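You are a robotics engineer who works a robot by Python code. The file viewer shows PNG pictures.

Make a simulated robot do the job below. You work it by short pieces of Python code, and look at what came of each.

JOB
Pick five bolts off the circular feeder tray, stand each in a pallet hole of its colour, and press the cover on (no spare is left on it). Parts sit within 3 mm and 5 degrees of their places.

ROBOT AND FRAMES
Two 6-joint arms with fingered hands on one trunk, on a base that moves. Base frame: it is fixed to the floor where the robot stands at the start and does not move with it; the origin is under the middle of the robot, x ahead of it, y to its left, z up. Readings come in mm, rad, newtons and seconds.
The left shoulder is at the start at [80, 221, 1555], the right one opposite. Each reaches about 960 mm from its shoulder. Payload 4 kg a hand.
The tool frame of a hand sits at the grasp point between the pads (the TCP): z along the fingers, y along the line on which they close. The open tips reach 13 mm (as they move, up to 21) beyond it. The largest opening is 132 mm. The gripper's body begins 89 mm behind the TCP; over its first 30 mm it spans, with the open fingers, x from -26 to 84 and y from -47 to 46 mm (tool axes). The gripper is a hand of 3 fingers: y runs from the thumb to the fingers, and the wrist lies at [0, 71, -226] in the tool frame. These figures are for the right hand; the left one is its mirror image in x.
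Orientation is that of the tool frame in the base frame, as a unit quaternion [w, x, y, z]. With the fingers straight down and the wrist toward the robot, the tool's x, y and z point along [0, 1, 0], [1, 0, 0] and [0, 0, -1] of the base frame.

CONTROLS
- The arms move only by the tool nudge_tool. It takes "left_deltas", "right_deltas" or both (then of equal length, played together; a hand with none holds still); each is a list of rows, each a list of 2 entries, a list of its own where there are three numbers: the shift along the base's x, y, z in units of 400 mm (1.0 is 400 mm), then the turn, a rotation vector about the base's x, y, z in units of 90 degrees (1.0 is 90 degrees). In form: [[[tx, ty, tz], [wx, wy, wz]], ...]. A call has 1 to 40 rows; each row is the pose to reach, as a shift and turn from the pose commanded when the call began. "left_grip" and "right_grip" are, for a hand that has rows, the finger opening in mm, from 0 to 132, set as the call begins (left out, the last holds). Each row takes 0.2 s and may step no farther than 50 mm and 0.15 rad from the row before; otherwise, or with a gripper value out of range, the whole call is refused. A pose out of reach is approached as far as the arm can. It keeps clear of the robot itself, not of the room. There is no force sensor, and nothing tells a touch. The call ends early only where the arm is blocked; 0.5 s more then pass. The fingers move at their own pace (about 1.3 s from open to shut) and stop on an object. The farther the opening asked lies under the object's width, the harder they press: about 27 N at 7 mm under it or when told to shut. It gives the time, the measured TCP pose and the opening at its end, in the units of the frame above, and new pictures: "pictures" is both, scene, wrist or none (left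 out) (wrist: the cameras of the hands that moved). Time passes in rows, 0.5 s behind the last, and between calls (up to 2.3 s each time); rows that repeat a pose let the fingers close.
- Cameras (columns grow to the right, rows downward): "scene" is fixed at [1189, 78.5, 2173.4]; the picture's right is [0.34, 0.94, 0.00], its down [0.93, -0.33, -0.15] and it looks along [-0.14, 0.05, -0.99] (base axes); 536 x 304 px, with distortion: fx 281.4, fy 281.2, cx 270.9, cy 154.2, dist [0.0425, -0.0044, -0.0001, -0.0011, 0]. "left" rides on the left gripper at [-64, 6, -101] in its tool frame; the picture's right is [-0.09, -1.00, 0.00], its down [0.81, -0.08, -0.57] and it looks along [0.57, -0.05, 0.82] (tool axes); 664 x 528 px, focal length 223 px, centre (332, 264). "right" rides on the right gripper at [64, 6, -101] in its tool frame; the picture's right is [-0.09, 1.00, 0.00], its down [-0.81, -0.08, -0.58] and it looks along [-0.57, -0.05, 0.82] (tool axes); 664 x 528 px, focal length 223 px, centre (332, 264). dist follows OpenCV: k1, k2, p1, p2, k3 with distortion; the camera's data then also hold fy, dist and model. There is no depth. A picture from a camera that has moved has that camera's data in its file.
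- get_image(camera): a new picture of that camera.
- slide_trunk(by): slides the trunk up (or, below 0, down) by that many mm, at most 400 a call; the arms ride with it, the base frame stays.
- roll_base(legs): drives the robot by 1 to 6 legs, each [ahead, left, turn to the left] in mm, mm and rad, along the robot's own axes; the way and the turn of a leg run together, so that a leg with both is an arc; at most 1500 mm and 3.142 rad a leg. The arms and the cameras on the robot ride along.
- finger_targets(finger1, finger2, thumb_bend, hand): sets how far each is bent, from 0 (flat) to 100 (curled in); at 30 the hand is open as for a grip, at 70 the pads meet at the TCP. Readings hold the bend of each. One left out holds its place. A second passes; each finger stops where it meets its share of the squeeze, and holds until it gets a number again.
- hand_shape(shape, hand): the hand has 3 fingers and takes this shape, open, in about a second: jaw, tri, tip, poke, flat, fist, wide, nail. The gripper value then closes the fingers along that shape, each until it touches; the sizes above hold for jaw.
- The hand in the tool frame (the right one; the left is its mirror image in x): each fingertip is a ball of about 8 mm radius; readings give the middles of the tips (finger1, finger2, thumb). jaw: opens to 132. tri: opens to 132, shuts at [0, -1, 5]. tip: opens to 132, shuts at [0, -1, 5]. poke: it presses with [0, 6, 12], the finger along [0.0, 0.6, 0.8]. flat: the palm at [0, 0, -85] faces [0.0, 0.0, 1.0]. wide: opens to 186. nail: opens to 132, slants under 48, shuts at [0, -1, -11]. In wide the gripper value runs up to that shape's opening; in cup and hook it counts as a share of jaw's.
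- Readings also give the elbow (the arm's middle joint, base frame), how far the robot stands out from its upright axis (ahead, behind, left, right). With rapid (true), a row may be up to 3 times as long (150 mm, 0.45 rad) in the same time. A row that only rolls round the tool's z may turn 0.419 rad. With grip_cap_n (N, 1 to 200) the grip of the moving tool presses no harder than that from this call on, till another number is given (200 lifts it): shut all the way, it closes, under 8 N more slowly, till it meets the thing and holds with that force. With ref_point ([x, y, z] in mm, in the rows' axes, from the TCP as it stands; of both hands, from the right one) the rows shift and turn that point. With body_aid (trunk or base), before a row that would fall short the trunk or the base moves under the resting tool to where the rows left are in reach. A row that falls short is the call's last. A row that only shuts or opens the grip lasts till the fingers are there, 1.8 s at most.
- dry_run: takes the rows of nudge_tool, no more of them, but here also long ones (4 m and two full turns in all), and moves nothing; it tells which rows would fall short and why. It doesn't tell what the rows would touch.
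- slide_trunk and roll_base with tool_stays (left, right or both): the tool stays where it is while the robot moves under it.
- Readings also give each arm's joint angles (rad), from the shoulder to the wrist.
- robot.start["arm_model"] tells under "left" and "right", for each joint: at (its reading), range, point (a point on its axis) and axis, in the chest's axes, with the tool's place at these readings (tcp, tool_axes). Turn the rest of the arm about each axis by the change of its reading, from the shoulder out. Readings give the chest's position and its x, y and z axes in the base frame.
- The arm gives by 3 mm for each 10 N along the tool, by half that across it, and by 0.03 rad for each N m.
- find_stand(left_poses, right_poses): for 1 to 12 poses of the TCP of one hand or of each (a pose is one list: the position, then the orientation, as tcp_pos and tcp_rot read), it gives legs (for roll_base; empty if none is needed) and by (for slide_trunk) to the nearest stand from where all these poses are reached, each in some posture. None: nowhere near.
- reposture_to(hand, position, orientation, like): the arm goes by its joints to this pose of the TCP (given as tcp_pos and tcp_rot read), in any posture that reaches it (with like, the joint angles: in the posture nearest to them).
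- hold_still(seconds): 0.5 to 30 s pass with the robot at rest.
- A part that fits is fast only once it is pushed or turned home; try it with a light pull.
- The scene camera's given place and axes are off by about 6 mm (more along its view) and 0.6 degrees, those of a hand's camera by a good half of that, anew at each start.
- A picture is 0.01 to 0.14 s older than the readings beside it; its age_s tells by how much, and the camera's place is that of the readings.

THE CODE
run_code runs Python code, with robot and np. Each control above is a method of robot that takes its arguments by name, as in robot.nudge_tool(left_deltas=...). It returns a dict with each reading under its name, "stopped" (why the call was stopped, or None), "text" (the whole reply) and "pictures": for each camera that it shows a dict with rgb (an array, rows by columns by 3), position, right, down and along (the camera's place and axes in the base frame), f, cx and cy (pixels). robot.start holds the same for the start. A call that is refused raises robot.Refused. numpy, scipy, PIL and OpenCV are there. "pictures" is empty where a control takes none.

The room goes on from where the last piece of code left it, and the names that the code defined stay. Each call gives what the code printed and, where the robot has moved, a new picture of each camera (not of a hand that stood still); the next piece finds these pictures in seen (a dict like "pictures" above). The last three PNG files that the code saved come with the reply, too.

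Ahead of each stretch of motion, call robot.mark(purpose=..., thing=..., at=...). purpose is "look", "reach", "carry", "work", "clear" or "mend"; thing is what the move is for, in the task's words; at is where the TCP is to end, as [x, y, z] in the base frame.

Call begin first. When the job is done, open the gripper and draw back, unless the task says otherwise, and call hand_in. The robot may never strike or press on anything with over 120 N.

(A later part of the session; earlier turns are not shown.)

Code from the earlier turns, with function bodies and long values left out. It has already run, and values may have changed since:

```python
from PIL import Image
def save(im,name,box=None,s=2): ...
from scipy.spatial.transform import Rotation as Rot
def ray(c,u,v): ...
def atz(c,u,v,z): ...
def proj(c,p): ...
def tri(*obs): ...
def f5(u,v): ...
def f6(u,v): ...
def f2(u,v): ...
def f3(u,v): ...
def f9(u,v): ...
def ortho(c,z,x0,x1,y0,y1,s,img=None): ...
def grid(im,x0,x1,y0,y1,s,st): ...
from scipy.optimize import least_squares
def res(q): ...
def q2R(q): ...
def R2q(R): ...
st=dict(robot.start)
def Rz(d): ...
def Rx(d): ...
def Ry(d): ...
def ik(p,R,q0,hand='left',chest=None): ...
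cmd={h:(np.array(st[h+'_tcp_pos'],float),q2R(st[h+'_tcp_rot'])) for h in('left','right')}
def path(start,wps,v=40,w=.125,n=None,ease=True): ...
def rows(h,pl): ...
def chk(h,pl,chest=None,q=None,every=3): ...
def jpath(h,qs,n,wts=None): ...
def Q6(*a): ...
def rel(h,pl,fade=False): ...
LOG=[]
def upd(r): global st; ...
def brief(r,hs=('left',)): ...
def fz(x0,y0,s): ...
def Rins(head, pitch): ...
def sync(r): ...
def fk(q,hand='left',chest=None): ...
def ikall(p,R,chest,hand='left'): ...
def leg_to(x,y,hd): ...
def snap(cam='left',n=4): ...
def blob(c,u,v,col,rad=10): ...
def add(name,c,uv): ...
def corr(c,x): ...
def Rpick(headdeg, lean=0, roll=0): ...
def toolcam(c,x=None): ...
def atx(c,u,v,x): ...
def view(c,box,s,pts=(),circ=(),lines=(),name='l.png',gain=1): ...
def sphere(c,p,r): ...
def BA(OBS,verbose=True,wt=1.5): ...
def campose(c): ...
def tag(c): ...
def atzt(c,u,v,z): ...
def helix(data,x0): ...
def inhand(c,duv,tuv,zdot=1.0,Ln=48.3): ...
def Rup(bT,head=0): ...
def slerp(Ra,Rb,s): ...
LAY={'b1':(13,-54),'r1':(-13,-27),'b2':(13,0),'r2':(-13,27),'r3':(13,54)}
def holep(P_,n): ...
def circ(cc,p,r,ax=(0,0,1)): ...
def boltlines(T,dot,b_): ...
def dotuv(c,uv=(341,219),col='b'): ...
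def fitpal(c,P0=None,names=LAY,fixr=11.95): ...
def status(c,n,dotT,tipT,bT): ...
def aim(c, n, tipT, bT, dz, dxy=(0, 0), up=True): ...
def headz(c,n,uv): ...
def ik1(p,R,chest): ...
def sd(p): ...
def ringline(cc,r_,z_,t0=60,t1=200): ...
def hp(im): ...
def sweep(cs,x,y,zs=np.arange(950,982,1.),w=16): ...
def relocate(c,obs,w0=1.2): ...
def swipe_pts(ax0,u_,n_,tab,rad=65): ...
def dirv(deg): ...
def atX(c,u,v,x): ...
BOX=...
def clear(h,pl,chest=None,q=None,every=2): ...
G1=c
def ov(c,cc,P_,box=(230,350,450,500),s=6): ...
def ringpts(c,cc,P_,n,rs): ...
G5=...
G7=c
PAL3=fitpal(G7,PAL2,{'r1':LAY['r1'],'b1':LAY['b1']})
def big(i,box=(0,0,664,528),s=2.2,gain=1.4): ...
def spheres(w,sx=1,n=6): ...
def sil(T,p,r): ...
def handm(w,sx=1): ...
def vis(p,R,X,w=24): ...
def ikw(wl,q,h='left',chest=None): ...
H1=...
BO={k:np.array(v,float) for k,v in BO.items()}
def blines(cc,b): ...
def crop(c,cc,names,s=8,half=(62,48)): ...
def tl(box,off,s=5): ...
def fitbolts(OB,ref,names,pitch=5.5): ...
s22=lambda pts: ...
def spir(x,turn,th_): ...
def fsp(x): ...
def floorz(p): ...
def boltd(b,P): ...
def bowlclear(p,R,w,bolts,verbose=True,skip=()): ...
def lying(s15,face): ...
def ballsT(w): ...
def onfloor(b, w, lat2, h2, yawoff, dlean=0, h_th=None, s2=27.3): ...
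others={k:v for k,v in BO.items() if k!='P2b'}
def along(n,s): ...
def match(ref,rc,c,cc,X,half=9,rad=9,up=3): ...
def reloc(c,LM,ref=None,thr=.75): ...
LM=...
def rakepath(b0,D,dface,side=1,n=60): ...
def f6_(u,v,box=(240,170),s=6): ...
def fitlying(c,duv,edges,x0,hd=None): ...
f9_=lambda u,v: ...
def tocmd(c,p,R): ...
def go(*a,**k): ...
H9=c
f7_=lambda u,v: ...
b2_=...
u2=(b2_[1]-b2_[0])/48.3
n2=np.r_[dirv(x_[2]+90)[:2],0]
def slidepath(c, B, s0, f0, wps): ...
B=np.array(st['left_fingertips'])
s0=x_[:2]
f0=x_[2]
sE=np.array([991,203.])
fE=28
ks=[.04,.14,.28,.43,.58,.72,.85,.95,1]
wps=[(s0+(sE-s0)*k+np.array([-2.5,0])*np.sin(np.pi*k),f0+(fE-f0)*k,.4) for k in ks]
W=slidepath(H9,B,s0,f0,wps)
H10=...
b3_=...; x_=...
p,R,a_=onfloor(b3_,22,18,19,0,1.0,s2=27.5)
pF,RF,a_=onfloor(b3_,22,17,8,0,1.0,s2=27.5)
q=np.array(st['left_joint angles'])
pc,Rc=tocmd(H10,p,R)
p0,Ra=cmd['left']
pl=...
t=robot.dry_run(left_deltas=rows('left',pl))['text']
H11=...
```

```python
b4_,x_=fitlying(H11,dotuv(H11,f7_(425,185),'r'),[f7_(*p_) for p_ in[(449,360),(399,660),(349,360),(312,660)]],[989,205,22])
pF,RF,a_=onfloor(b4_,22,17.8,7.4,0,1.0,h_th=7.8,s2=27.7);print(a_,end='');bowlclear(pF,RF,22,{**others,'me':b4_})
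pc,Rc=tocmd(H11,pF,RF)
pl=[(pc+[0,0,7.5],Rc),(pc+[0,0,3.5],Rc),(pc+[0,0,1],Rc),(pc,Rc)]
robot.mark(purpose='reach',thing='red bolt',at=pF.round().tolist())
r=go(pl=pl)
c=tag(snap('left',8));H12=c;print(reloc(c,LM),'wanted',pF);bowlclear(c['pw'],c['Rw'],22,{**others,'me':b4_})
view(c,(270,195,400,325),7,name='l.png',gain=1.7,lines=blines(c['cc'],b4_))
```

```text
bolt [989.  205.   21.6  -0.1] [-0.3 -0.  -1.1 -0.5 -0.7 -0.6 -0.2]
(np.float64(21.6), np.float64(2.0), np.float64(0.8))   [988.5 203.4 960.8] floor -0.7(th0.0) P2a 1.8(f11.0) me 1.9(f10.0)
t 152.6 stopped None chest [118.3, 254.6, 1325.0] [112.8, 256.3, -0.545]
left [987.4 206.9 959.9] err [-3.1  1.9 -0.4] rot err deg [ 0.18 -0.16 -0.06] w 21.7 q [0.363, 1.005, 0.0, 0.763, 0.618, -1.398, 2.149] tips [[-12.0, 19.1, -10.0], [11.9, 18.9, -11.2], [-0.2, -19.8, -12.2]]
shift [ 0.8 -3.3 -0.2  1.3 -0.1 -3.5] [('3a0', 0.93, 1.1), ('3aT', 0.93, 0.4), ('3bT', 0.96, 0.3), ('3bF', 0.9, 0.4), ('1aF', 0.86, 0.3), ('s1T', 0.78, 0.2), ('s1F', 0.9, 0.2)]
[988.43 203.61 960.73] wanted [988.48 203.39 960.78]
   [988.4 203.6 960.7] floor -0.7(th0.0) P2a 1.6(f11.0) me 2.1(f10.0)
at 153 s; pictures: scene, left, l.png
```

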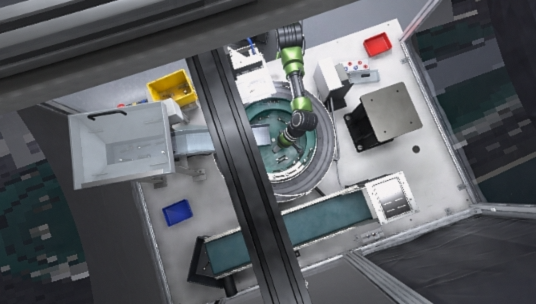

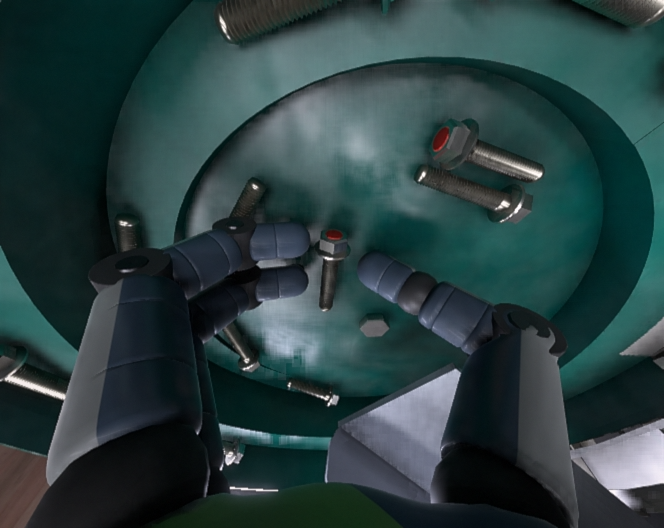

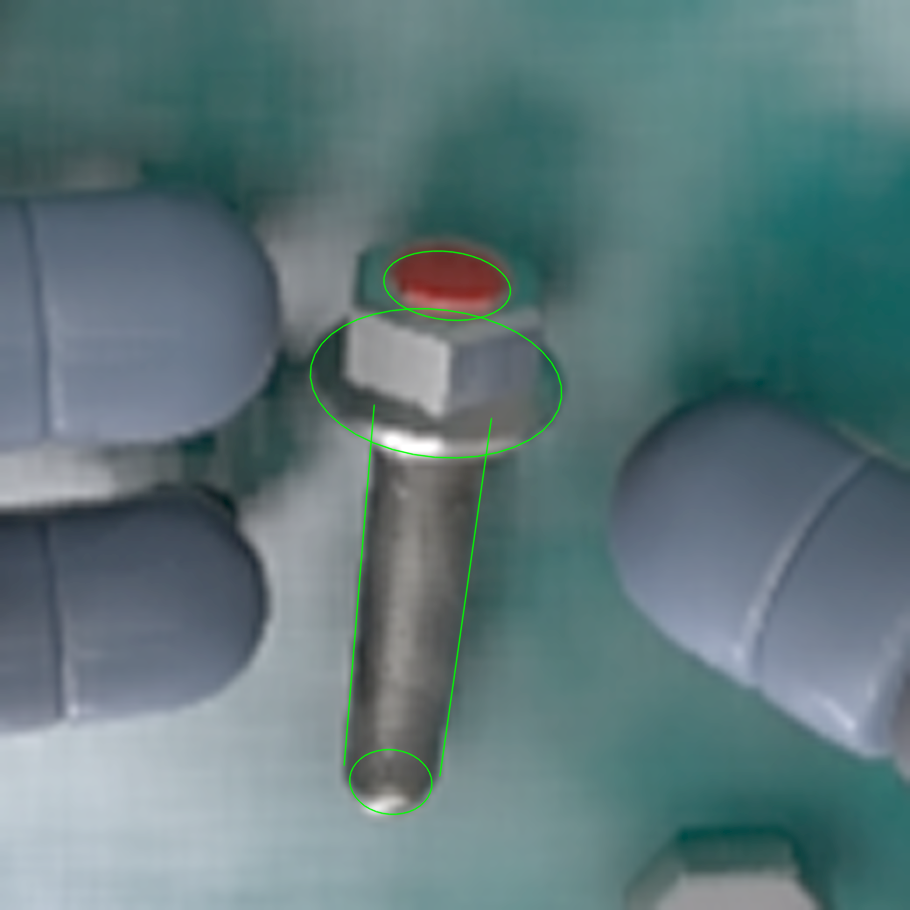

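```python
p,R=cmd['left']
robot.mark(purpose='reach',thing='red bolt',at=[988,204,960])
r=go(pl=[(p+[0,0,-1.1],R)]*6,left_grip=0,grip_cap_n=3.5)
c=tag(snap('left',8));H13=c;print(reloc(c,LM))
a_=view(c,(302,215,372,325),8,name=None,gain=1.7);b_=view(G1,(302,215,372,325),8,name=None,gain=1.3)
Image.fromarray(np.hstack([a_,b_])).save('l.png')
```

```text
t 153.8 stopped None chest [118.2, 254.7, 1324.9] [112.8, 256.3, -0.545]
left [989.4 206.2 958.6] err [-1.1  1.2 -0.6] rot err deg [ 0.18 -0.16 -0.06] w 7.5 q [0.363, 1.007, 0.0, 0.756, 0.618, -1.395, 2.145] tips [[-12.9, 13.8, -10.5], [12.0, 7.0, -11.0], [-0.3, -14.0, -13.2]]
shift [-0.5 -1.9  0.3 -0.3  0.  -2.8] [('3a0', 0.95, 0.9), ('3aT', 0.93, 0.4), ('3bT', 0.96, 0.4), ('3bF', 0.9, 0.3), ('1aF', 0.87, 0.3), ('s1T', 0.83, 0.2), ('s1F', 0.91, 0.1)]
[988.51 203.81 959.39]
at 154 s; pictures: scene, left, l.png
```

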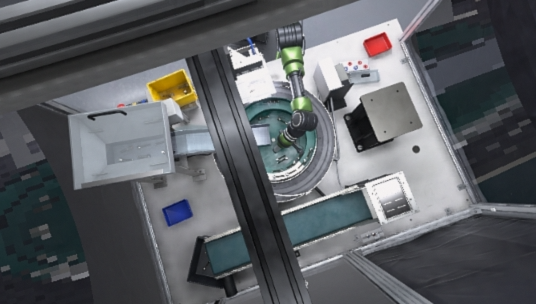

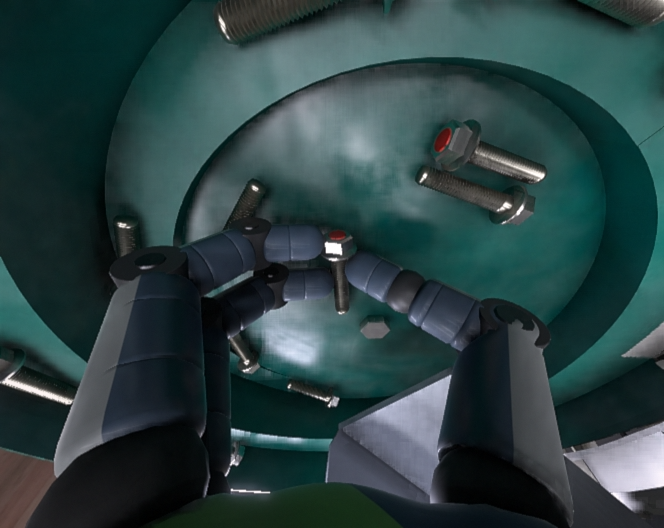

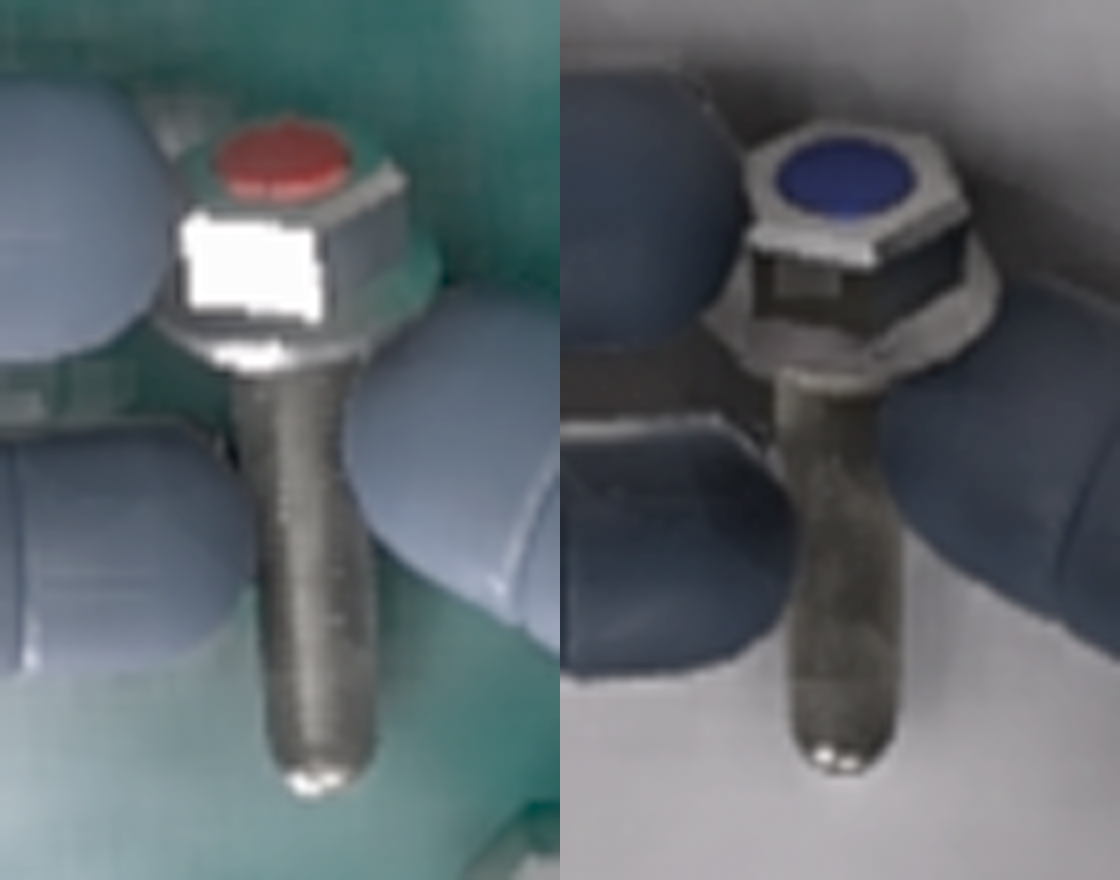

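```python
p,R=cmd['left']
robot.mark(purpose='carry',thing='red bolt',at=[985,207,1030])
pl=[(p+[x,y,z],R) for x,y,z in ((0,0,4),(0,0,11),(0,0,19),(0,0,28),(0,0,40),(-1,1,55),(-3,3,70))]
r=go(pl=pl)
c=tag(snap('left',4));H14=c
a_=view(c,(302,215,372,325),8,name=None,gain=1.7);b_=view(H13,(302,215,372,325),8,name=None,gain=1.7)
Image.fromarray(np.hstack([a_,b_])).save('l.png')
```

```text
t 155.8 stopped None chest [118.4, 254.7, 1325.0] [112.8, 256.3, -0.545]
left [ 985.   210.4 1028. ] err [-2.5  2.4 -1.2] rot err deg [ 0.18 -0.16 -0.06] w 0.0 q [0.368, 1.038, 0.0, 0.895, 0.609, -1.536, 2.241] tips [[-11.9, 4.9, -10.8], [11.5, 2.9, -11.2], [0.0, -6.6, -12.4]]
at 156 s; pictures: scene, left, l.png
```

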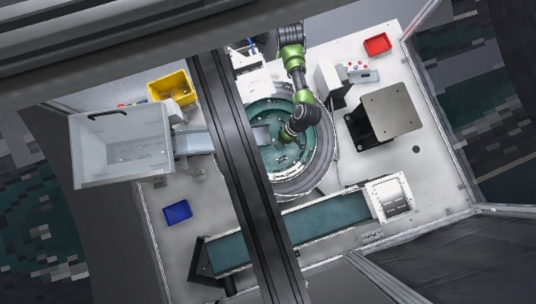

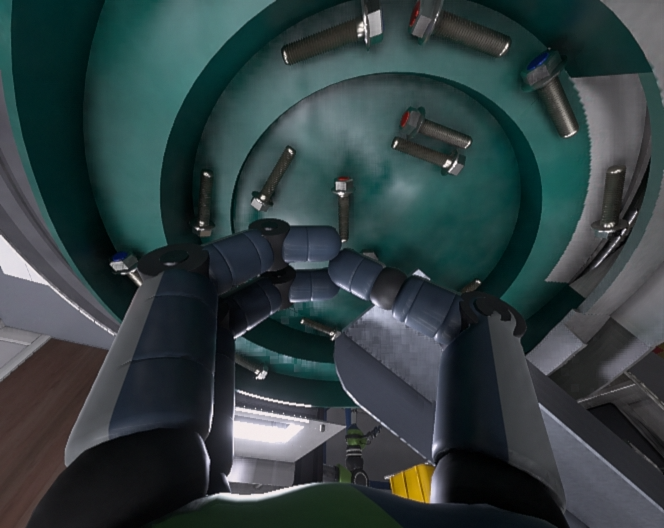

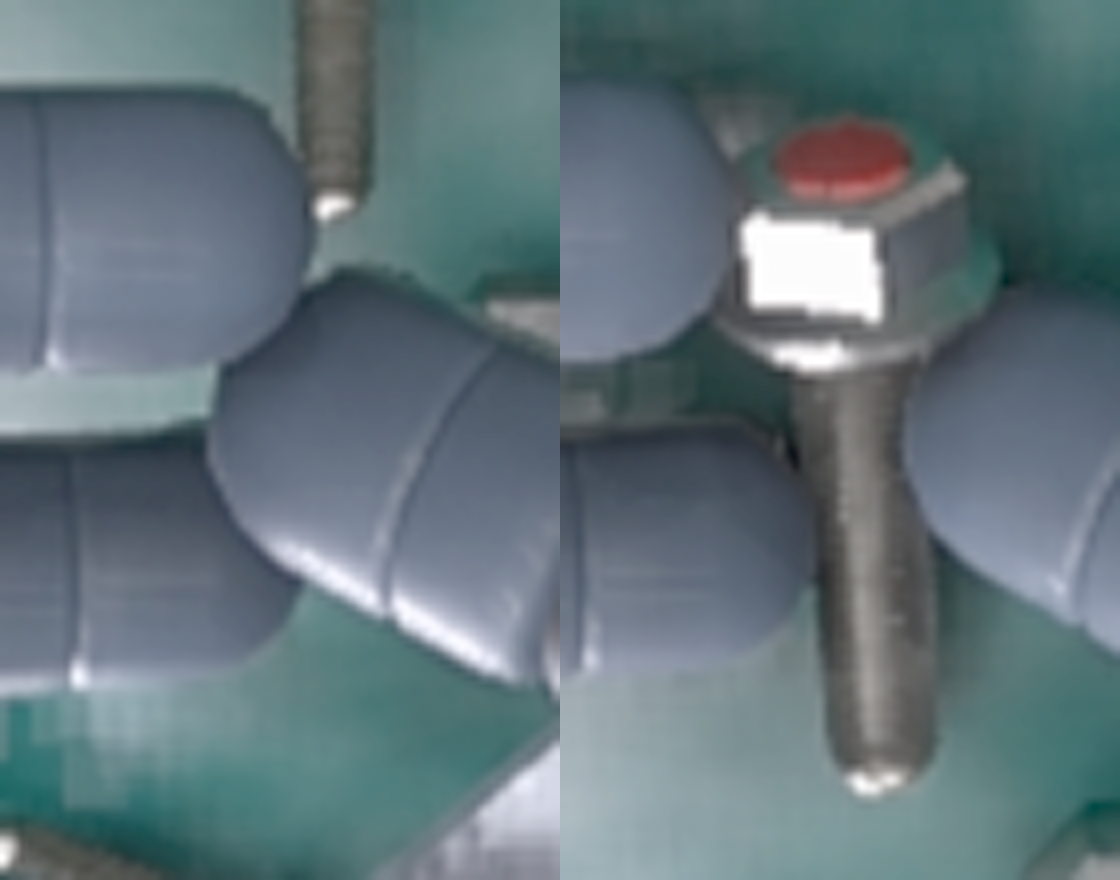

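```python
base=set(LOG[-3])
for r_ in LOG[-3:]: print(r_['time_s'],[(k,r_[k]) for k in r_ if k not in ('pictures','text') and not k.startswith(('right','left_tcp','left_joint','left_elbow','chest','robot','stands','trunk'))])
print(LOG[-2]['text'][:200],'...',LOG[-2]['text'][-300:])
for r_ in LOG:
    if 'left_grip_width' in r_ and r_['time_s']>110: print(r_['time_s'],r_['left_grip_width'],r_.get('left_bend'),r_['left_fingertips'])
c=tag(snap('left',8));H14=c;print(reloc(c,LM))
view(c,(290,160,400,260),8,name='l.png',gain=1.7,lines=blines(c['cc'],b4_))
```

```text
152.6 [('stopped', None), ('time_s', 152.6), ('left_grip_width', 21.7), ('left_shape', 'nail'), ('left_bend', [69.0, 69.0, 48.0]), ('left_fingertips', [[-12.0, 19.1, -10.0], [11.9, 18.9, -11.2], [-0.2, -19.8, -12.2]]), ("left joints allow a turn about the tool's z of", [0.349, -0.698])]
153.8 [('stopped', None), ('time_s', 153.8), ('left_grip_width', 7.5), ('left_shape', 'nail'), ('left_bend', [72.0, 75.0, 54.0]), ('left_fingertips', [[-12.9, 13.8, -10.5], [12.0, 7.0, -11.0], [-0.3, -14.0, -13.2]]), ("left joints allow a turn about the tool's z of", [0.349, -0.698])]
155.8 [('stopped', None), ('time_s', 155.8), ('left_grip_width', 0.0), ('left_shape', 'nail'), ('left_bend', [76.0, 77.0, 60.0]), ('left_fingertips', [[-11.9, 4.9, -10.8], [11.5, 2.9, -11.2], [0.0, -6.6, -12.4]]), ("left joints allow a turn about the tool's z of", [0.524, -0.698])]
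time_s: 153.8
left_tcp_pos: [989.4, 206.2, 958.6]
left_tcp_rot: [-0.016, -0.186, 0.982, -0.011]
left_grip_width: 7.5
left_shape: nail
left_bend: [72.0, 75.0, 54.0]
left_fingertips: [[-12.9, 13.8, -10. ... n about the tool's z of: [0.349, -0.698]
trunk travel left (down, up): [-578.0, 262.0]
robot x, y, heading: [112.8, 256.3, -0.545]
stands out: [837.0, 290.0, 527.0, 658.0]
chest position: [118.2, 254.7, 1324.9]
chest axes: [[0.8554, -0.518, -0.0026], [0.518, 0.8554, -0.0001], [0.0023, -0.0012, 1.0]]
111.4 27.2 [67.0, 67.0, 48.0] [[-12.2, 22.4, -9.5], [12.1, 20.6, -11.3], [0.2, -22.9, -12.6]]
113.7 6.8 [72.0, 75.0, 55.0] [[-12.0, 12.1, -10.6], [12.3, 7.5, -11.6], [0.3, -12.7, -13.2]]
115.8 6.3 [73.0, 75.0, 55.0] [[-12.0, 12.1, -10.6], [12.3, 7.5, -11.6], [0.2, -12.6, -11.3]]
121.3 5.7 [73.0, 75.0, 55.0] [[-12.0, 12.1, -10.6], [12.1, 7.1, -12.0], [-0.3, -11.5, -12.4]]
123.3 5.9 [73.0, 75.0, 55.0] [[-12.1, 11.0, -10.8], [12.6, 7.4, -11.0], [-0.3, -11.5, -12.4]]
125.0 5.3 [73.0, 75.0, 55.0] [[-12.1, 11.0, -10.8], [12.6, 5.9, -11.3], [-0.3, -11.5, -12.4]]
128.4 24.2 [68.0, 68.0, 48.0] [[-12.3, 20.1, -9.6], [12.6, 19.9, -11.1], [-0.3, -21.0, -12.1]]
132.2 24.3 [68.0, 68.0, 48.0] [[-12.3, 20.1, -9.6], [12.6, 19.9, -11.1], [-0.3, -21.0, -12.1]]
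135.8 15.9 [71.0, 71.0, 51.0] [[-12.0, 15.1, -11.9], [11.5, 16.5, -11.1], [-0.5, -17.5, -12.4]]
136.9 15.9 [71.0, 71.0, 51.0] [[-12.0, 15.1, -11.9], [11.5, 16.5, -11.1], [-0.5, -17.5, -12.4]]
138.9 15.8 [71.0, 71.0, 51.0] [[-12.4, 16.8, -10.8], [11.5, 16.5, -11.1], [-0.5, -17.5, -12.4]]
140.5 16.2 [71.0, 71.0, 51.0] [[-12.4, 16.8, -10.8], [11.5, 16.5, -11.1], [-0.5, -17.5, -12.4]]
143.8 16.2 [71.0, 71.0, 51.0] [[-12.4, 16.8, -10.8], [11.5, 16.5, -11.1], [-0.5, -17.5, -12.4]]
144.8 16.2 [71.0, 71.0, 51.0] [[-12.4, 16.8, -10.8], [11.5, 16.5, -11.1], [-0.5, -17.5, -12.4]]
145.8 16.2 [71.0, 71.0, 51.0] [[-12.4, 16.8, -10.8], [11.5, 16.5, -11.1], [-0.5, -17.5, -12.4]]
147.3 2.9 [73.0, 75.0, 57.0] [[-11.9, 11.2, -10.5], [12.3, 7.5, -11.8], [-0.2, -9.3, -11.8]]
149.9 2.8 [73.0, 75.0, 57.0] [[-11.9, 11.2, -10.5], [12.3, 7.5, -11.8], [-0.2, -9.3, -11.8]]
151.5 21.7 [69.0, 69.0, 48.0] [[-12.0, 19.1, -10.0], [11.9, 18.9, -11.2], [-0.2, -19.8, -12.2]]
152.6 21.7 [69.0, 69.0, 48.0] [[-12.0, 19.1, -10.0], [11.9, 18.9, -11.2], [-0.2, -19.8, -12.2]]
153.8 7.5 [72.0, 75.0, 54.0] [[-12.9, 13.8, -10.5], [12.0, 7.0, -11.0], [-0.3, -14.0, -13.2]]
155.8 0.0 [76.0, 77.0, 60.0] [[-11.9, 4.9, -10.8], [11.5, 2.9, -11.2], [0.0, -6.6, -12.4]]
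shift [-0.7 -1.4  2.6 -1.4  0.4  1.6] [('3a0', 0.86, 0.4), ('3aT', 0.95, 0.1), ('3bT', 0.87, 0.5), ('3bF', 0.88, 0.8), ('s1T', 0.89, 0.2), ('s1F', 0.81, 0.4)]
[ 985.18  207.95 1030.31]
at 156 s; pictures: l.png
```

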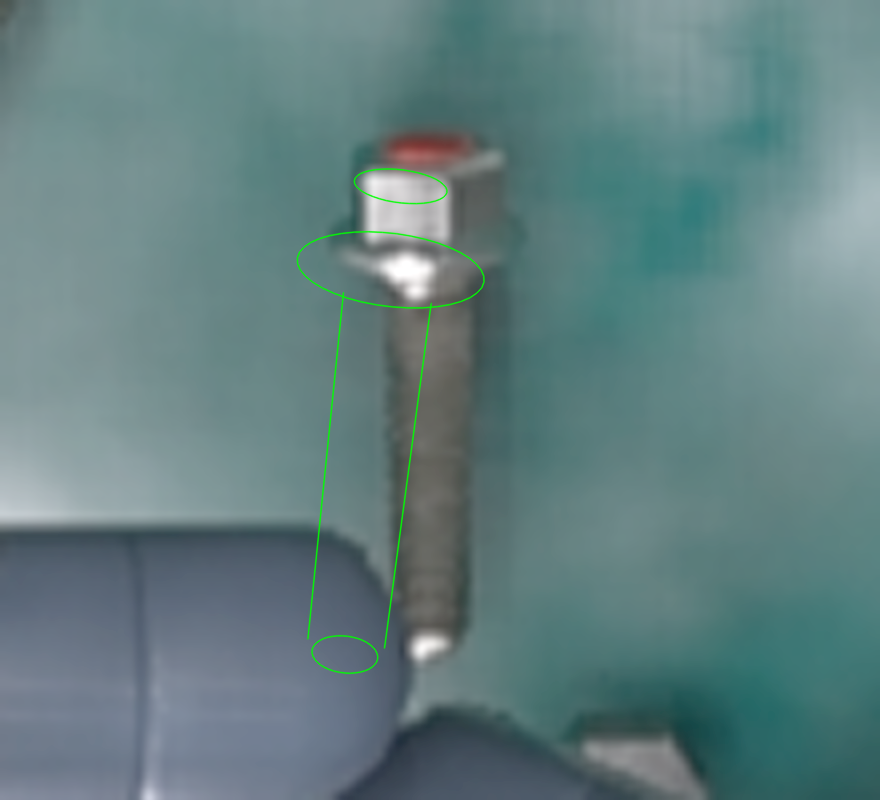

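```python
f8_=lambda u,v:f6_(u,v,(290,160),8)
b5_,x_=fitlying(H14,f8_(428,150),[f8_(*p_) for p_ in[(476,330),(466,620),(388,330),(393,540)]],[991,204,30])
pF,RF,a_=onfloor(b5_,20,16.8,6.8,-2,1.0,h_th=7.2,s2=27.5);print(a_,end='');bowlclear(pF,RF,20,{**others,'me':b5_})
pc,Rc=tocmd(H14,pF,RF);print(pc-pF,ik(pc,Rc,np.array(st['left_joint angles'])))
p0,Ra=cmd['left']
pl=[(p0*(1-k)+pc*k+[0,0,z-(p0[2]*(1-k)+pc[2]*k-pc[2])],slerp(Ra,Rc,k)) for k,z in((.3,62),(.7,45),(1,28),(1,15),(1,7),(1,2.5),(1,.5))]
robot.mark(purpose='mend',thing='red bolt',at=pF.round().tolist())
r=go(pl=pl,left_grip=20,grip_cap_n=5)
c=tag(snap('left',8));H15=c;print(reloc(c,LM),'wanted',pF);bowlclear(c['pw'],c['Rw'],20,{**others,'me':b5_})
view(c,(270,195,400,325),7,name='l.png',gain=1.7,lines=blines(c['cc'],b5_))
```

```text
bolt [993.5 202.3  28.9  -0. ] [ 0.9 -0.   0.8 -1.1 -0.2 -1.  -0.1]
(np.float64(26.9), np.float64(2.7), np.float64(-0.3))   [992.7 200.3 960.1] floor -1.3(th0.0) P2a 4.1(f11.0) me 0.3(f10.0)
[ 2.33  0.01 -1.12] (array([ 0.35,  1.08,  0.  ,  0.61,  0.58, -1.3 ,  2.21]), np.float64(1.6933911564510196e-11))
t 157.6 stopped None chest [118.3, 254.7, 1325.0] [112.8, 256.3, -0.545]
left [992.4 201.7 959.3] err [-2.7  1.3 -0.2] rot err deg [ 0.05 -0.03 -0.03] w 19.9 q [0.349, 1.03, 0.0, 0.717, 0.571, -1.344, 2.236] tips [[-12.1, 18.2, -11.3], [12.1, 17.1, -11.1], [-0.5, -19.3, -11.6]]
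shift [-0.4 -3.3  0.7  0.1 -0.2 -3.3] [('3a0', 0.95, 0.5), ('3aT', 0.93, 0.5), ('3bT', 0.96, 0.5), ('3bF', 0.9, 0.2), ('1aF', 0.84, 0.4), ('s1T', 0.79, 0.1), ('s1F', 0.86, 0.3)]
[992.42 198.89 960.12] wanted [992.74 200.34 960.14]
   [992.4 198.9 960.1] floor -1.4(th0.0) P2a 5.0(f11.0) me -1.1(f10.0)
at 158 s; pictures: scene, left, l.png
```

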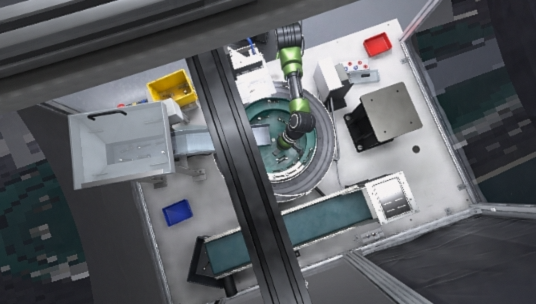

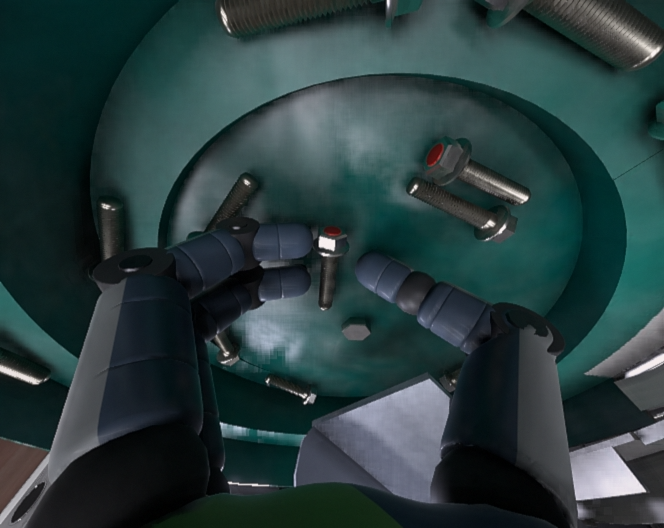

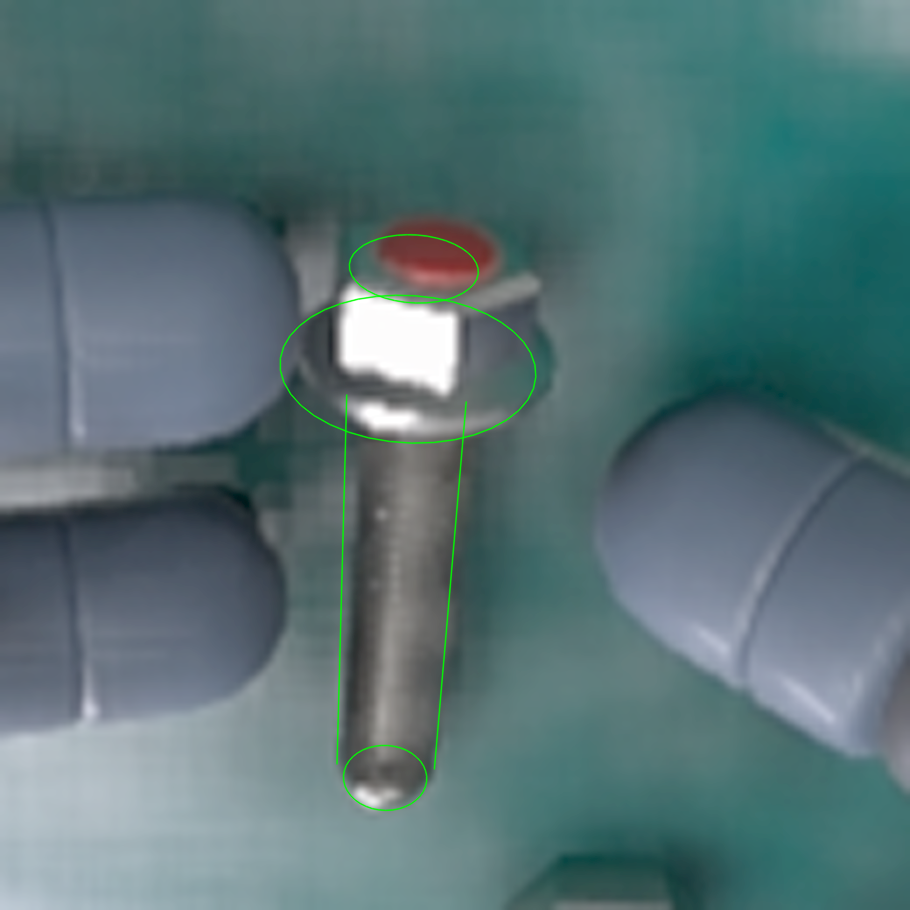

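```python
p,R=cmd['left'];d=R@np.array([-2.8,1.8,0]);d[2]=-.4;p2=p+d
robot.mark(purpose='reach',thing='red bolt',at=[994,202,960])
r=go(pl=[(p2,R)],pictures=None)
r=go(pl=[(p2+[0,0,z],R) for z in (0,-.1,-.2,-.25,-.2,-.1,0,.15,.3)],left_grip=0,grip_cap_n=5)
c=tag(snap('left',4));H16=c;print(reloc(c,LM))
a_=view(c,(302,215,372,325),8,name=None,gain=1.7);b_=view(G1,(302,215,372,325),8,name=None,gain=1.3)
Image.fromarray(np.hstack([a_,b_])).save('l.png')
```

```text
t 158.3 stopped None chest [118.3, 254.7, 1325.0] [112.8, 256.3, -0.545]
left [994.1 205.3 958.4] err [-2.6  2.1 -0.7] rot err deg [ 0.08 -0.14 -0.03] w 19.6 q [0.354, 1.037, 0.0, 0.702, 0.574, -1.339, 2.227] tips [[-12.1, 18.2, -11.3], [12.1, 17.1, -11.1], [-0.5, -19.3, -11.6]]
t 160.9 stopped None chest [118.4, 254.7, 1325.0] [112.8, 256.3, -0.545]
left [994.  204.9 957.9] err [-2.7  1.7 -1.5] rot err deg [ 0.08 -0.14 -0.03] w 5.8 q [0.354, 1.037, 0.0, 0.702, 0.574, -1.339, 2.227] tips [[-12.4, 12.3, -10.8], [11.6, 6.5, -10.9], [0.2, -11.9, -12.1]]
shift [-0.9 -3.2  1.   1.4 -0.2 -3.2] [('3a0', 0.9, 0.2), ('3aT', 0.93, 0.4), ('3bT', 0.95, 0.3), ('3bF', 0.89, 0.2), ('1aF', 0.81, 1.2), ('s1T', 0.79, 0.2), ('s1F', 0.86, 0.4)]
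[994.54 201.99 958.95]
at 161 s; pictures: scene, left, l.png
```

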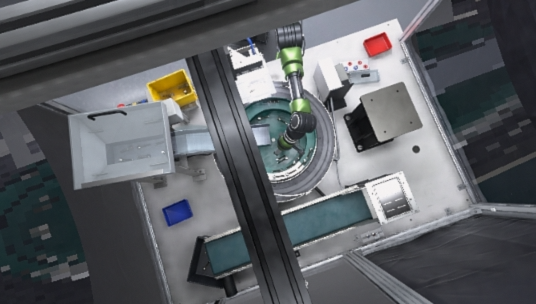

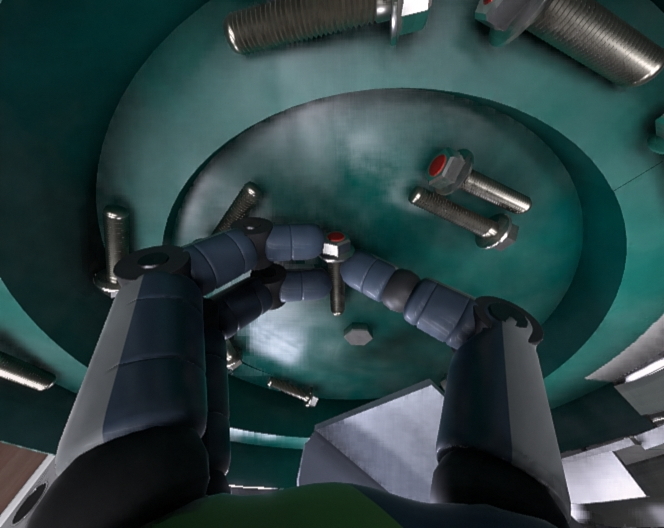

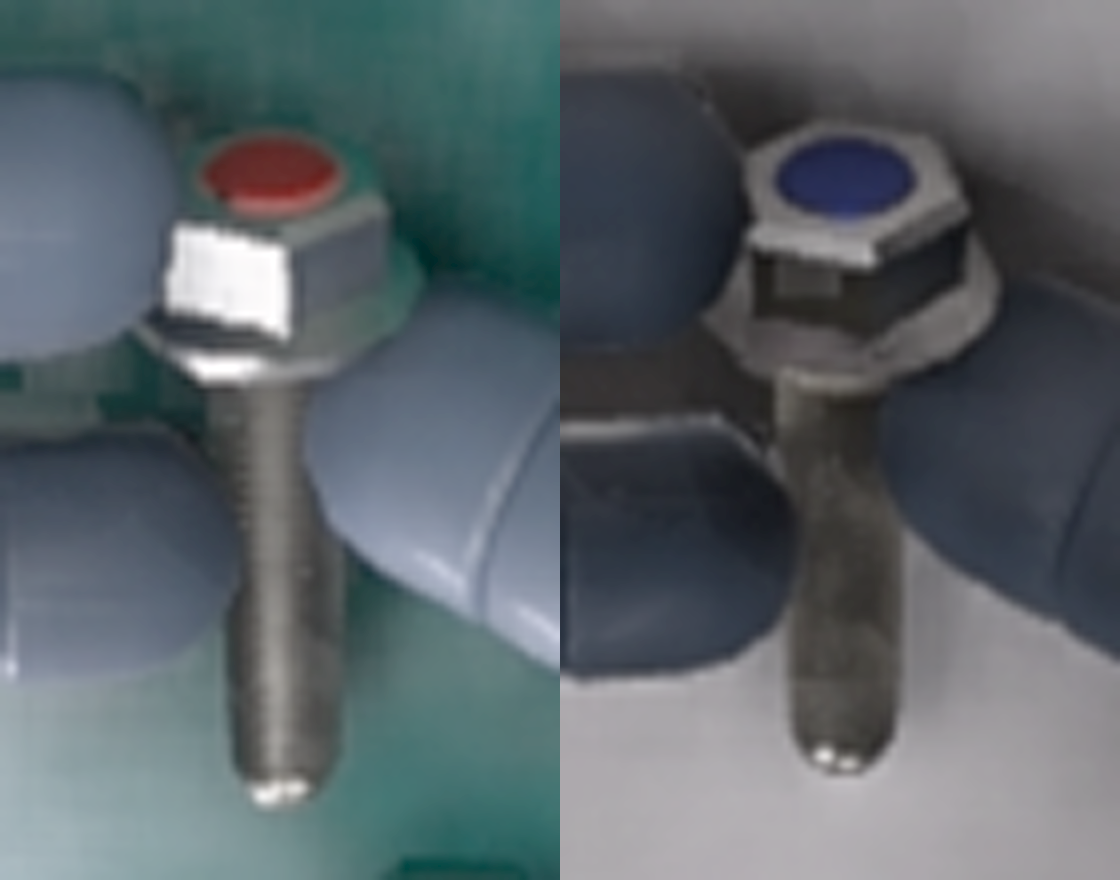

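```python
p,R=cmd['left']
robot.mark(purpose='carry',thing='red bolt',at=[992,205,1020])
pl=[(p+[x,y,z],R) for x,y,z in ((0,0,1.5),(0,0,5),(0,0,12),(0,0,20),(0,0,31),(-1,1,46),(-3,3,60))]
r=go(pl=pl)
c=tag(snap('left',3));H17=c
a_=view(c,(302,215,372,325),8,name=None,gain=1.7);b_=view(H16,(302,215,372,325),8,name=None,gain=1.7)
Image.fromarray(np.hstack([a_,b_])).save('l.png')
```

```text
t 162.8 stopped None chest [118.3, 254.7, 1325.0] [112.8, 256.3, -0.545]
left [ 991.9  206.1 1018.4] err [-1.8 -0.1 -1. ] rot err deg [ 0.08 -0.14 -0.03] w 5.7 q [0.356, 1.058, 0.0, 0.833, 0.56, -1.468, 2.309] tips [[-12.4, 12.3, -10.8], [11.6, 6.5, -10.9], [0.2, -11.9, -12.1]]
at 163 s; pictures: scene, left, l.png
```

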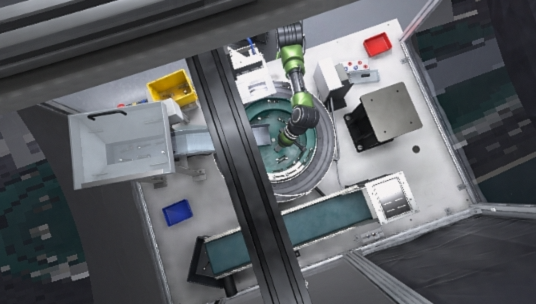

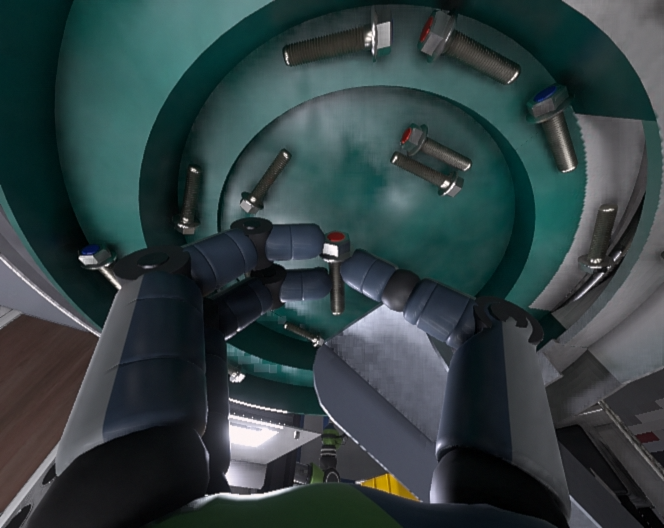

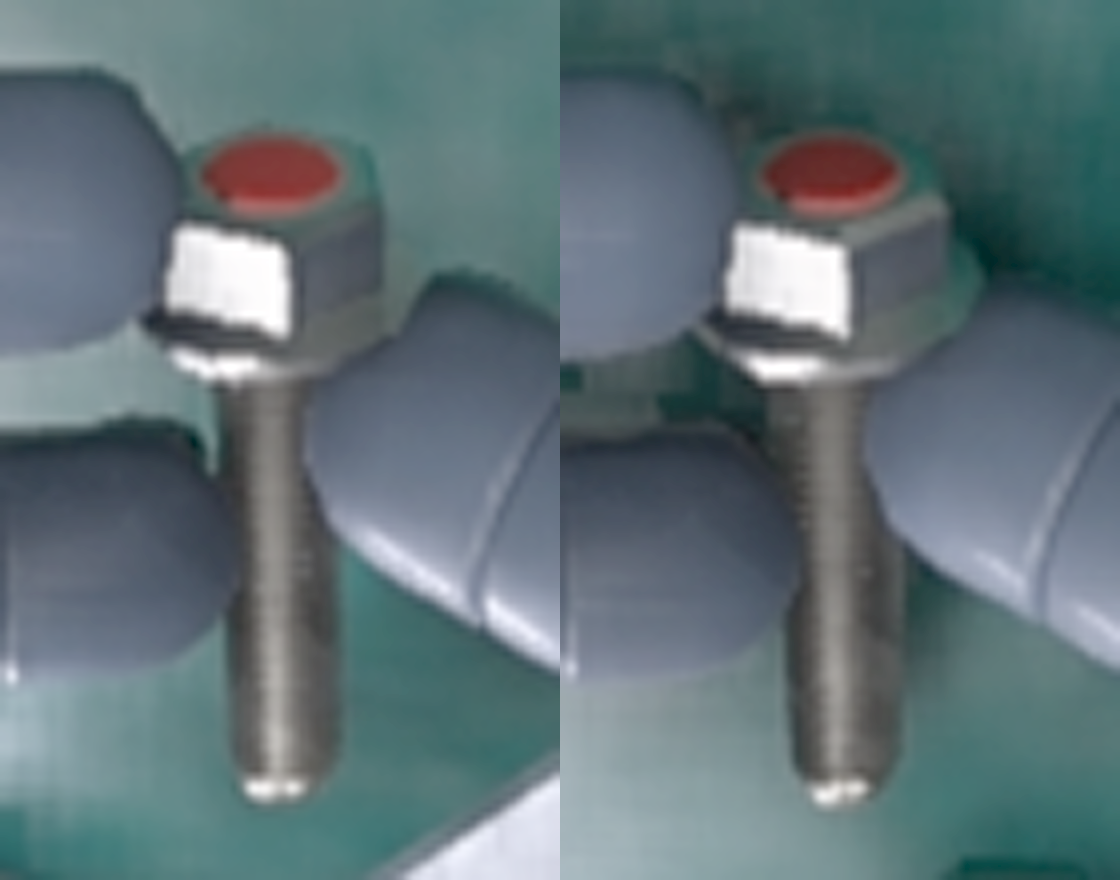

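```python
bb,_=fitlying(H16,dotuv(H16,(335.5,236.5),'r'),[f6_(*p_,(302,215),8) for p_ in[(343,600),(336,760),(225,620),(228,760)]],[993,202,30])
print('tool',(bb-H16['pw'])@H16['Rw'])
dotT,tipT,bT=inhand(H17,dotuv(H17,(335.5,236.5),'r'),(337.0,310.3),-14);print(dotT,tipT,bT)
S=snap('scene',8)
view(S,(335,20,405,90),12,name='s.png')
for c_ in (G5,G7): print(c_['tcp'])
Image.fromarray(np.hstack([view(G7,(0,330,130,528),4,name=None),view(G5,(0,330,130,528),4,name=None),view(H1,(0,330,130,528),4,name=None)])).save('l.png')
```

```text
bolt [996.7 200.8  33.7  -0. ] [ 0.3 -0.   0.7 -0.7 -0.7  0.2 -0. ]
tool [[-15.65  -0.07 -13.63]
 [ 32.2   -5.97 -10.73]]
[-15.95   0.05 -14.  ] [ 31.92  -5.92 -11.62] [ 0.99 -0.12  0.05]
[672.72 683.94 752.74]
[641.94 689.22 767.83]
at 163 s; pictures: s.png, l.png
```

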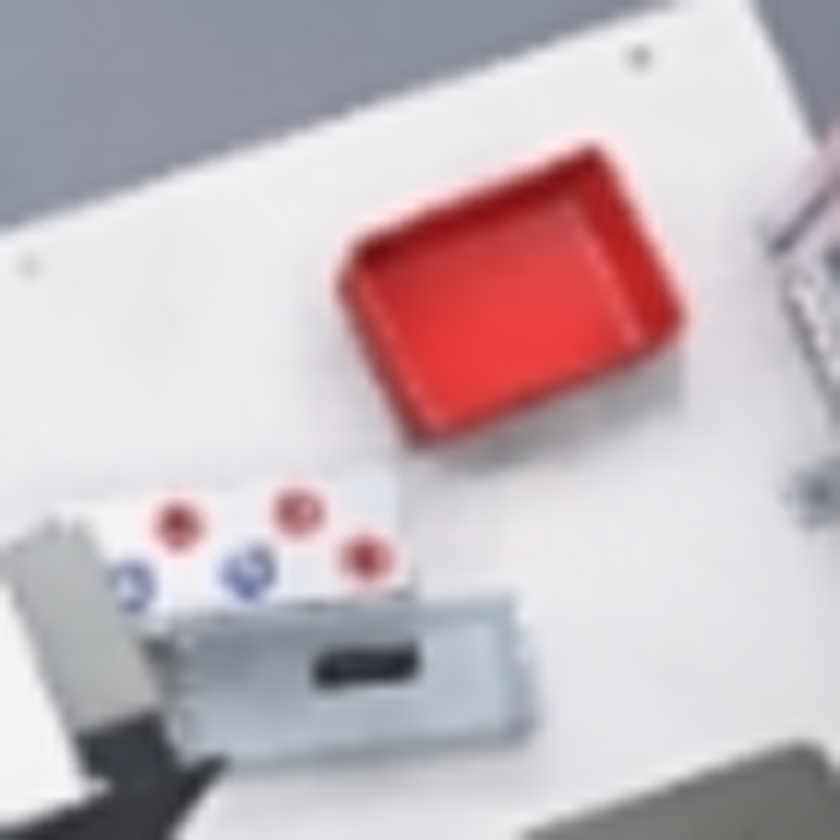

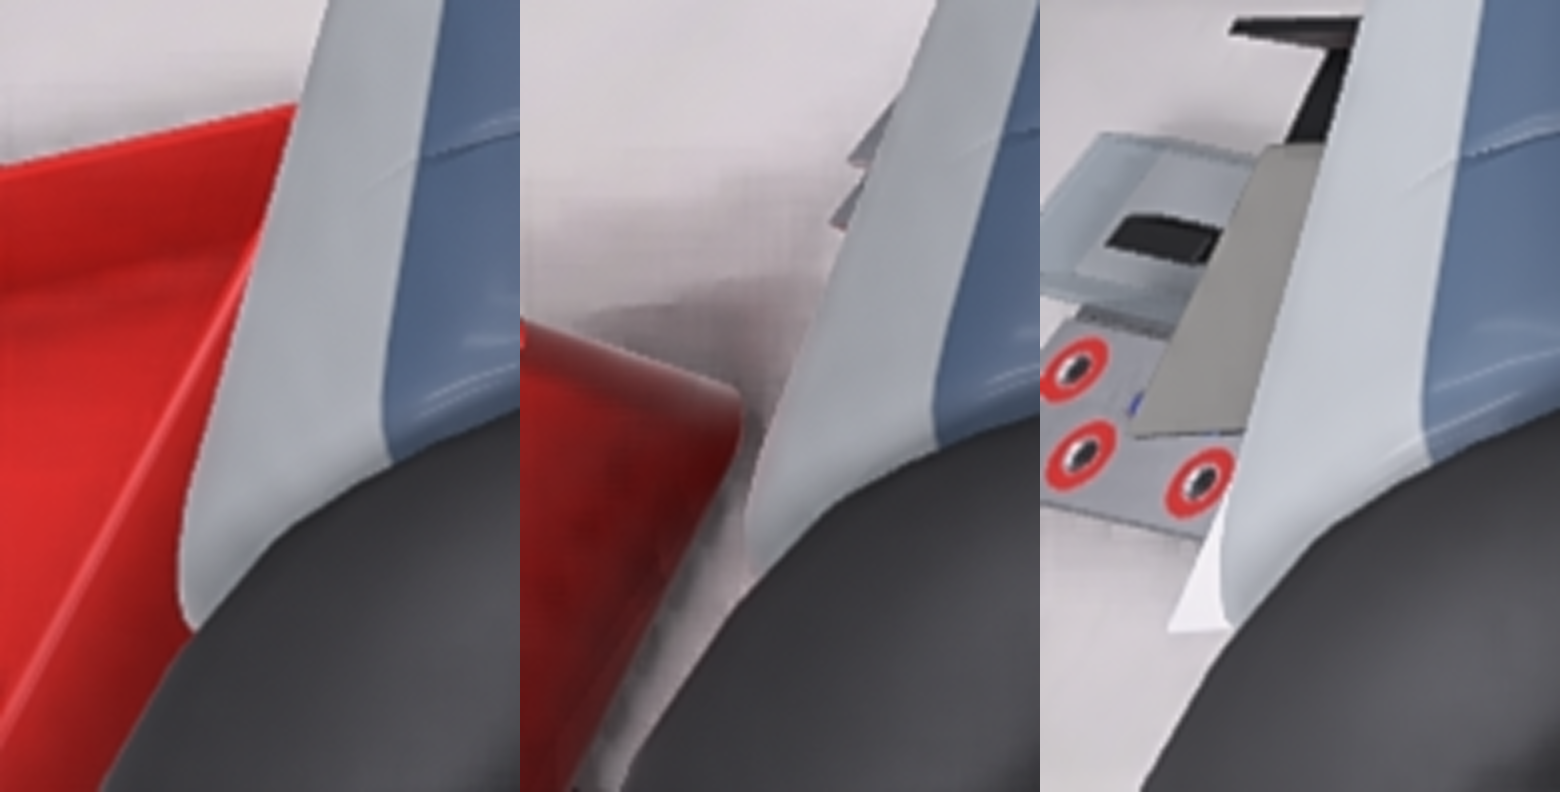

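```python
print(tri((G7['cc'],77.5,355),(G5['cc'],53,428)))
zt=735
for z in (722,735,745): print(z,atz(G7['cc'],0,330+730/4,z),atz(G7['cc'],62,330+245/4,z),atz(G7['cc'],0,330+167/4,z),atz(G7['cc'],74,330+103/4,z),'|',atz(G5['cc'],0,330+318/4,z),atz(G5['cc'],53,428,z))
f12=lambda u,v:f6_(u,v,(335,20),12)
dS=holep(PAL3,'r2')-atz(S,*f12(298,512),717);print(dS,holep(PAL3,'r3')-atz(S,*f12(367,558),717))
for z in (722,740): print([ (atz(S,*f12(*p_),z)+dS).round() for p_ in[(332,270),(603,142),(692,325),(420,455)]])
print('cover',[ (atz(S,*f12(*p_),714)+dS).round() for p_ in[(175,620),(515,595),(530,735),(190,765)]],'handle',[(atz(S,*f12(*p_),730)+dS).round() for p_ in[(315,670),(420,660)]])
```

```text
(array([614.6, 793.7, 751.5]), [10.0, 10.0])
722 [572.24 833.3  722.  ] [615.48 836.98 722.  ] [633.14 877.53 722.  ] [635.06 842.13 722.  ] | [636.13 836.82 722.  ] [624.29 809.6  722.  ]
735 [570.63 819.84 735.  ] [609.38 823.14 735.  ] [625.21 859.47 735.  ] [626.93 827.75 735.  ] | [630.4 820.5 735. ] [619.96 796.49 735.  ]
745 [569.4  809.49 745.  ] [604.69 812.49 745.  ] [619.11 845.59 745.  ] [620.67 816.7  745.  ] | [625.99 807.94 745.  ] [616.62 786.41 745.  ]
[ -9.04 -10.53  -0.07] [ -8.82 -11.05  -0.07]
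[array([553., 824., 722.]), array([538., 963., 722.]), array([634., 967., 722.]), array([650., 828., 722.])]
[array([561., 815., 740.]), array([546., 952., 740.]), array([641., 955., 740.]), array([656., 818., 740.])]
cover [array([683., 698., 714.]), array([724., 847., 714.]), array([788., 828., 714.]), array([749., 679., 714.])] handle [array([731., 741., 730.]), array([743., 787., 730.])]
at 163 s; pictures: none, as the robot has not moved
```

```python
BOX[7]=((550,813,680),(635,965,742));BOX[8]=((615,655,680),(705,820,718));BOX[16]=((683,679,680),(790,848,715));BOX[17]=((725,738,680),(750,790,732))
dotT,tipT,bT=inhand(H17,dotuv(H17,(335.5,236.5),'r'),(337.0,310.3),-13.7)
bias=np.array([-3.5,2.4,.7]);h=holep(PAL3,'r1');Rt=Rup(bT,5);pt=h+[0,0,20]-Rt@tipT-bias
q0=np.array(st['left_joint angles'])
qs=ikw([((955,262,1088),Rpick(25,-10,0)),((840,470,1078),Rins(22,52)),((725,690,955),Rins(14,22)),((668,722,835),slerp(Rt,Rins(10,12),.4)),(pt,Rt)],q0)
pl,Q=jpath('left',[q0]+qs,25,wts=[1.1,2.6,2.8,1.5,.8]);pl=rel('left',pl,fade=True)
q=clear('left',pl,every=2)
t=robot.dry_run(left_deltas=rows('left',pl))['text'];print(t[:100]);print(pl[-1][0],pt)
```

```text
[ 955  262 1088] [ 0.39  0.89  1.38  0.48 -1.7   2.3 ] 0.0
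[ 840  470 1078] [ 0.75  0.39  2.16  0.59 -1.75  1.86] 0.0
[725 690 955] [ 1.51 -0.    1.94  1.26 -1.58  0.64] 0.0
[668 722 835] [ 1.74  0.05  1.38  1.41 -1.75 -0.16] 0.0
[659. 716. 768.] [ 1.76  0.14  1.02  1.36 -1.76 -0.51] 0.0
left step load 0.7641383943792674
0 [ 991.  214. 1036.] [ 0.36  1.06  0.87  0.54 -1.49  2.29] 0.0 arm 83 2 9 hand 82 19
2 [ 962.  259. 1085.] [ 0.39  0.91  1.32  0.48 -1.68  2.3 ] 0.0 arm 66 2 9 hand 109 19
4 [ 928.  318. 1105.] [ 0.47  0.73  1.72  0.5  -1.72  2.22] 0.0 arm 83 2 14 hand 121 19
6 [ 892.  382. 1110.] [ 0.57  0.58  1.98  0.53 -1.73  2.09] 0.0 arm 114 2 15 hand 129 19
8 [ 856.  444. 1094.] [ 0.69  0.44  2.13  0.57 -1.74  1.93] 0.0 arm 145 9 11 hand 115 19
10 [ 832.  498. 1051.] [ 0.82  0.33  2.15  0.63 -1.74  1.76] 0.0 arm 147 0 18 hand 101 18
12 [ 806.  550. 1006.] [ 0.99  0.22  2.12  0.77 -1.7   1.53] 0.0 arm 148 0 19 hand 95 18
14 [774. 605. 969.] [ 1.21  0.1   2.07  0.98 -1.63  1.21] 0.0 arm 141 0 39 hand 121 0
16 [742. 659. 955.] [ 1.41  0.02  1.99  1.18 -1.58  0.85] 0.0 arm 112 0 39 hand 96 0
18 [716. 708. 945.] [ 1.57  0.    1.87  1.3  -1.59  0.48] 0.0 arm 112 0 39 hand 85 10
20 [685. 725. 881.] [ 1.69  0.02  1.59  1.38 -1.7   0.09] 0.0 arm 108 10 39 hand 38 10
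22 [664. 721. 811.] [ 1.75  0.07  1.26  1.4  -1.75 -0.29] 0.0 arm 88 7 37 hand 53 10
24 [659. 716. 768.] [ 1.76  0.14  1.02  1.36 -1.76 -0.51] 0.0 arm 42 4 39 hand 35 8
every row is in reach
left fingertips at the last pose, as now bent (base frame): [[645.0, 729.0, 78
[658.71 716.37 768.24] [658.71 716.37 768.24]
at 163 s; pictures: scene
```

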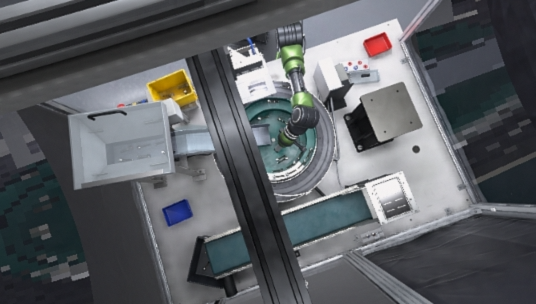

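```python
robot.mark(purpose='carry',thing='red bolt',at=(pt+bias).round().tolist())
r=go(pl=pl)
c=tag(snap('left',4));I1=c
P_=fitpal(c,PAL3,{k:LAY[k] for k in('b1','r1','b2')})
dotT,tipT,bT=inhand(c,dotuv(c,(335.5,236.5),'r'),(337.0,310.0),-13.7);status(c,'r1',dotT,tipT,bT)
view(c,(262,205,412,385),5,name='l.png',lines=boltlines(toolcam(c),dotT,bT)+[circ(c['cc'],holep(P_,n),11.95) for n in LAY])
```

```text
t 168.4 stopped None chest [115.4, 255.3, 1325.8] [112.8, 256.3, -0.545]
left [655.5 719.5 768.7] err [-3.2  3.1  0.5] rot err deg [-0.01 -0.06  0.03] w 5.9 q [1.778, 0.138, 0.0, 1.021, 1.356, -1.77, -0.515] tips [[-11.8, 11.7, -11.0], [12.2, 6.8, -11.8], [0.2, -11.9, -12.1]]
pallet [661.27 737.99 717.49 -12.99  11.95  -0.41  -6.02] n {'b1': 39, 'r1': 72, 'b2': 25} rms 0.07
tip-hole [ 1.13  0.13 21.25] axis [-0.    0.01 -1.  ] tilt deg 0.5
at 168 s; pictures: scene, left, l.png
```

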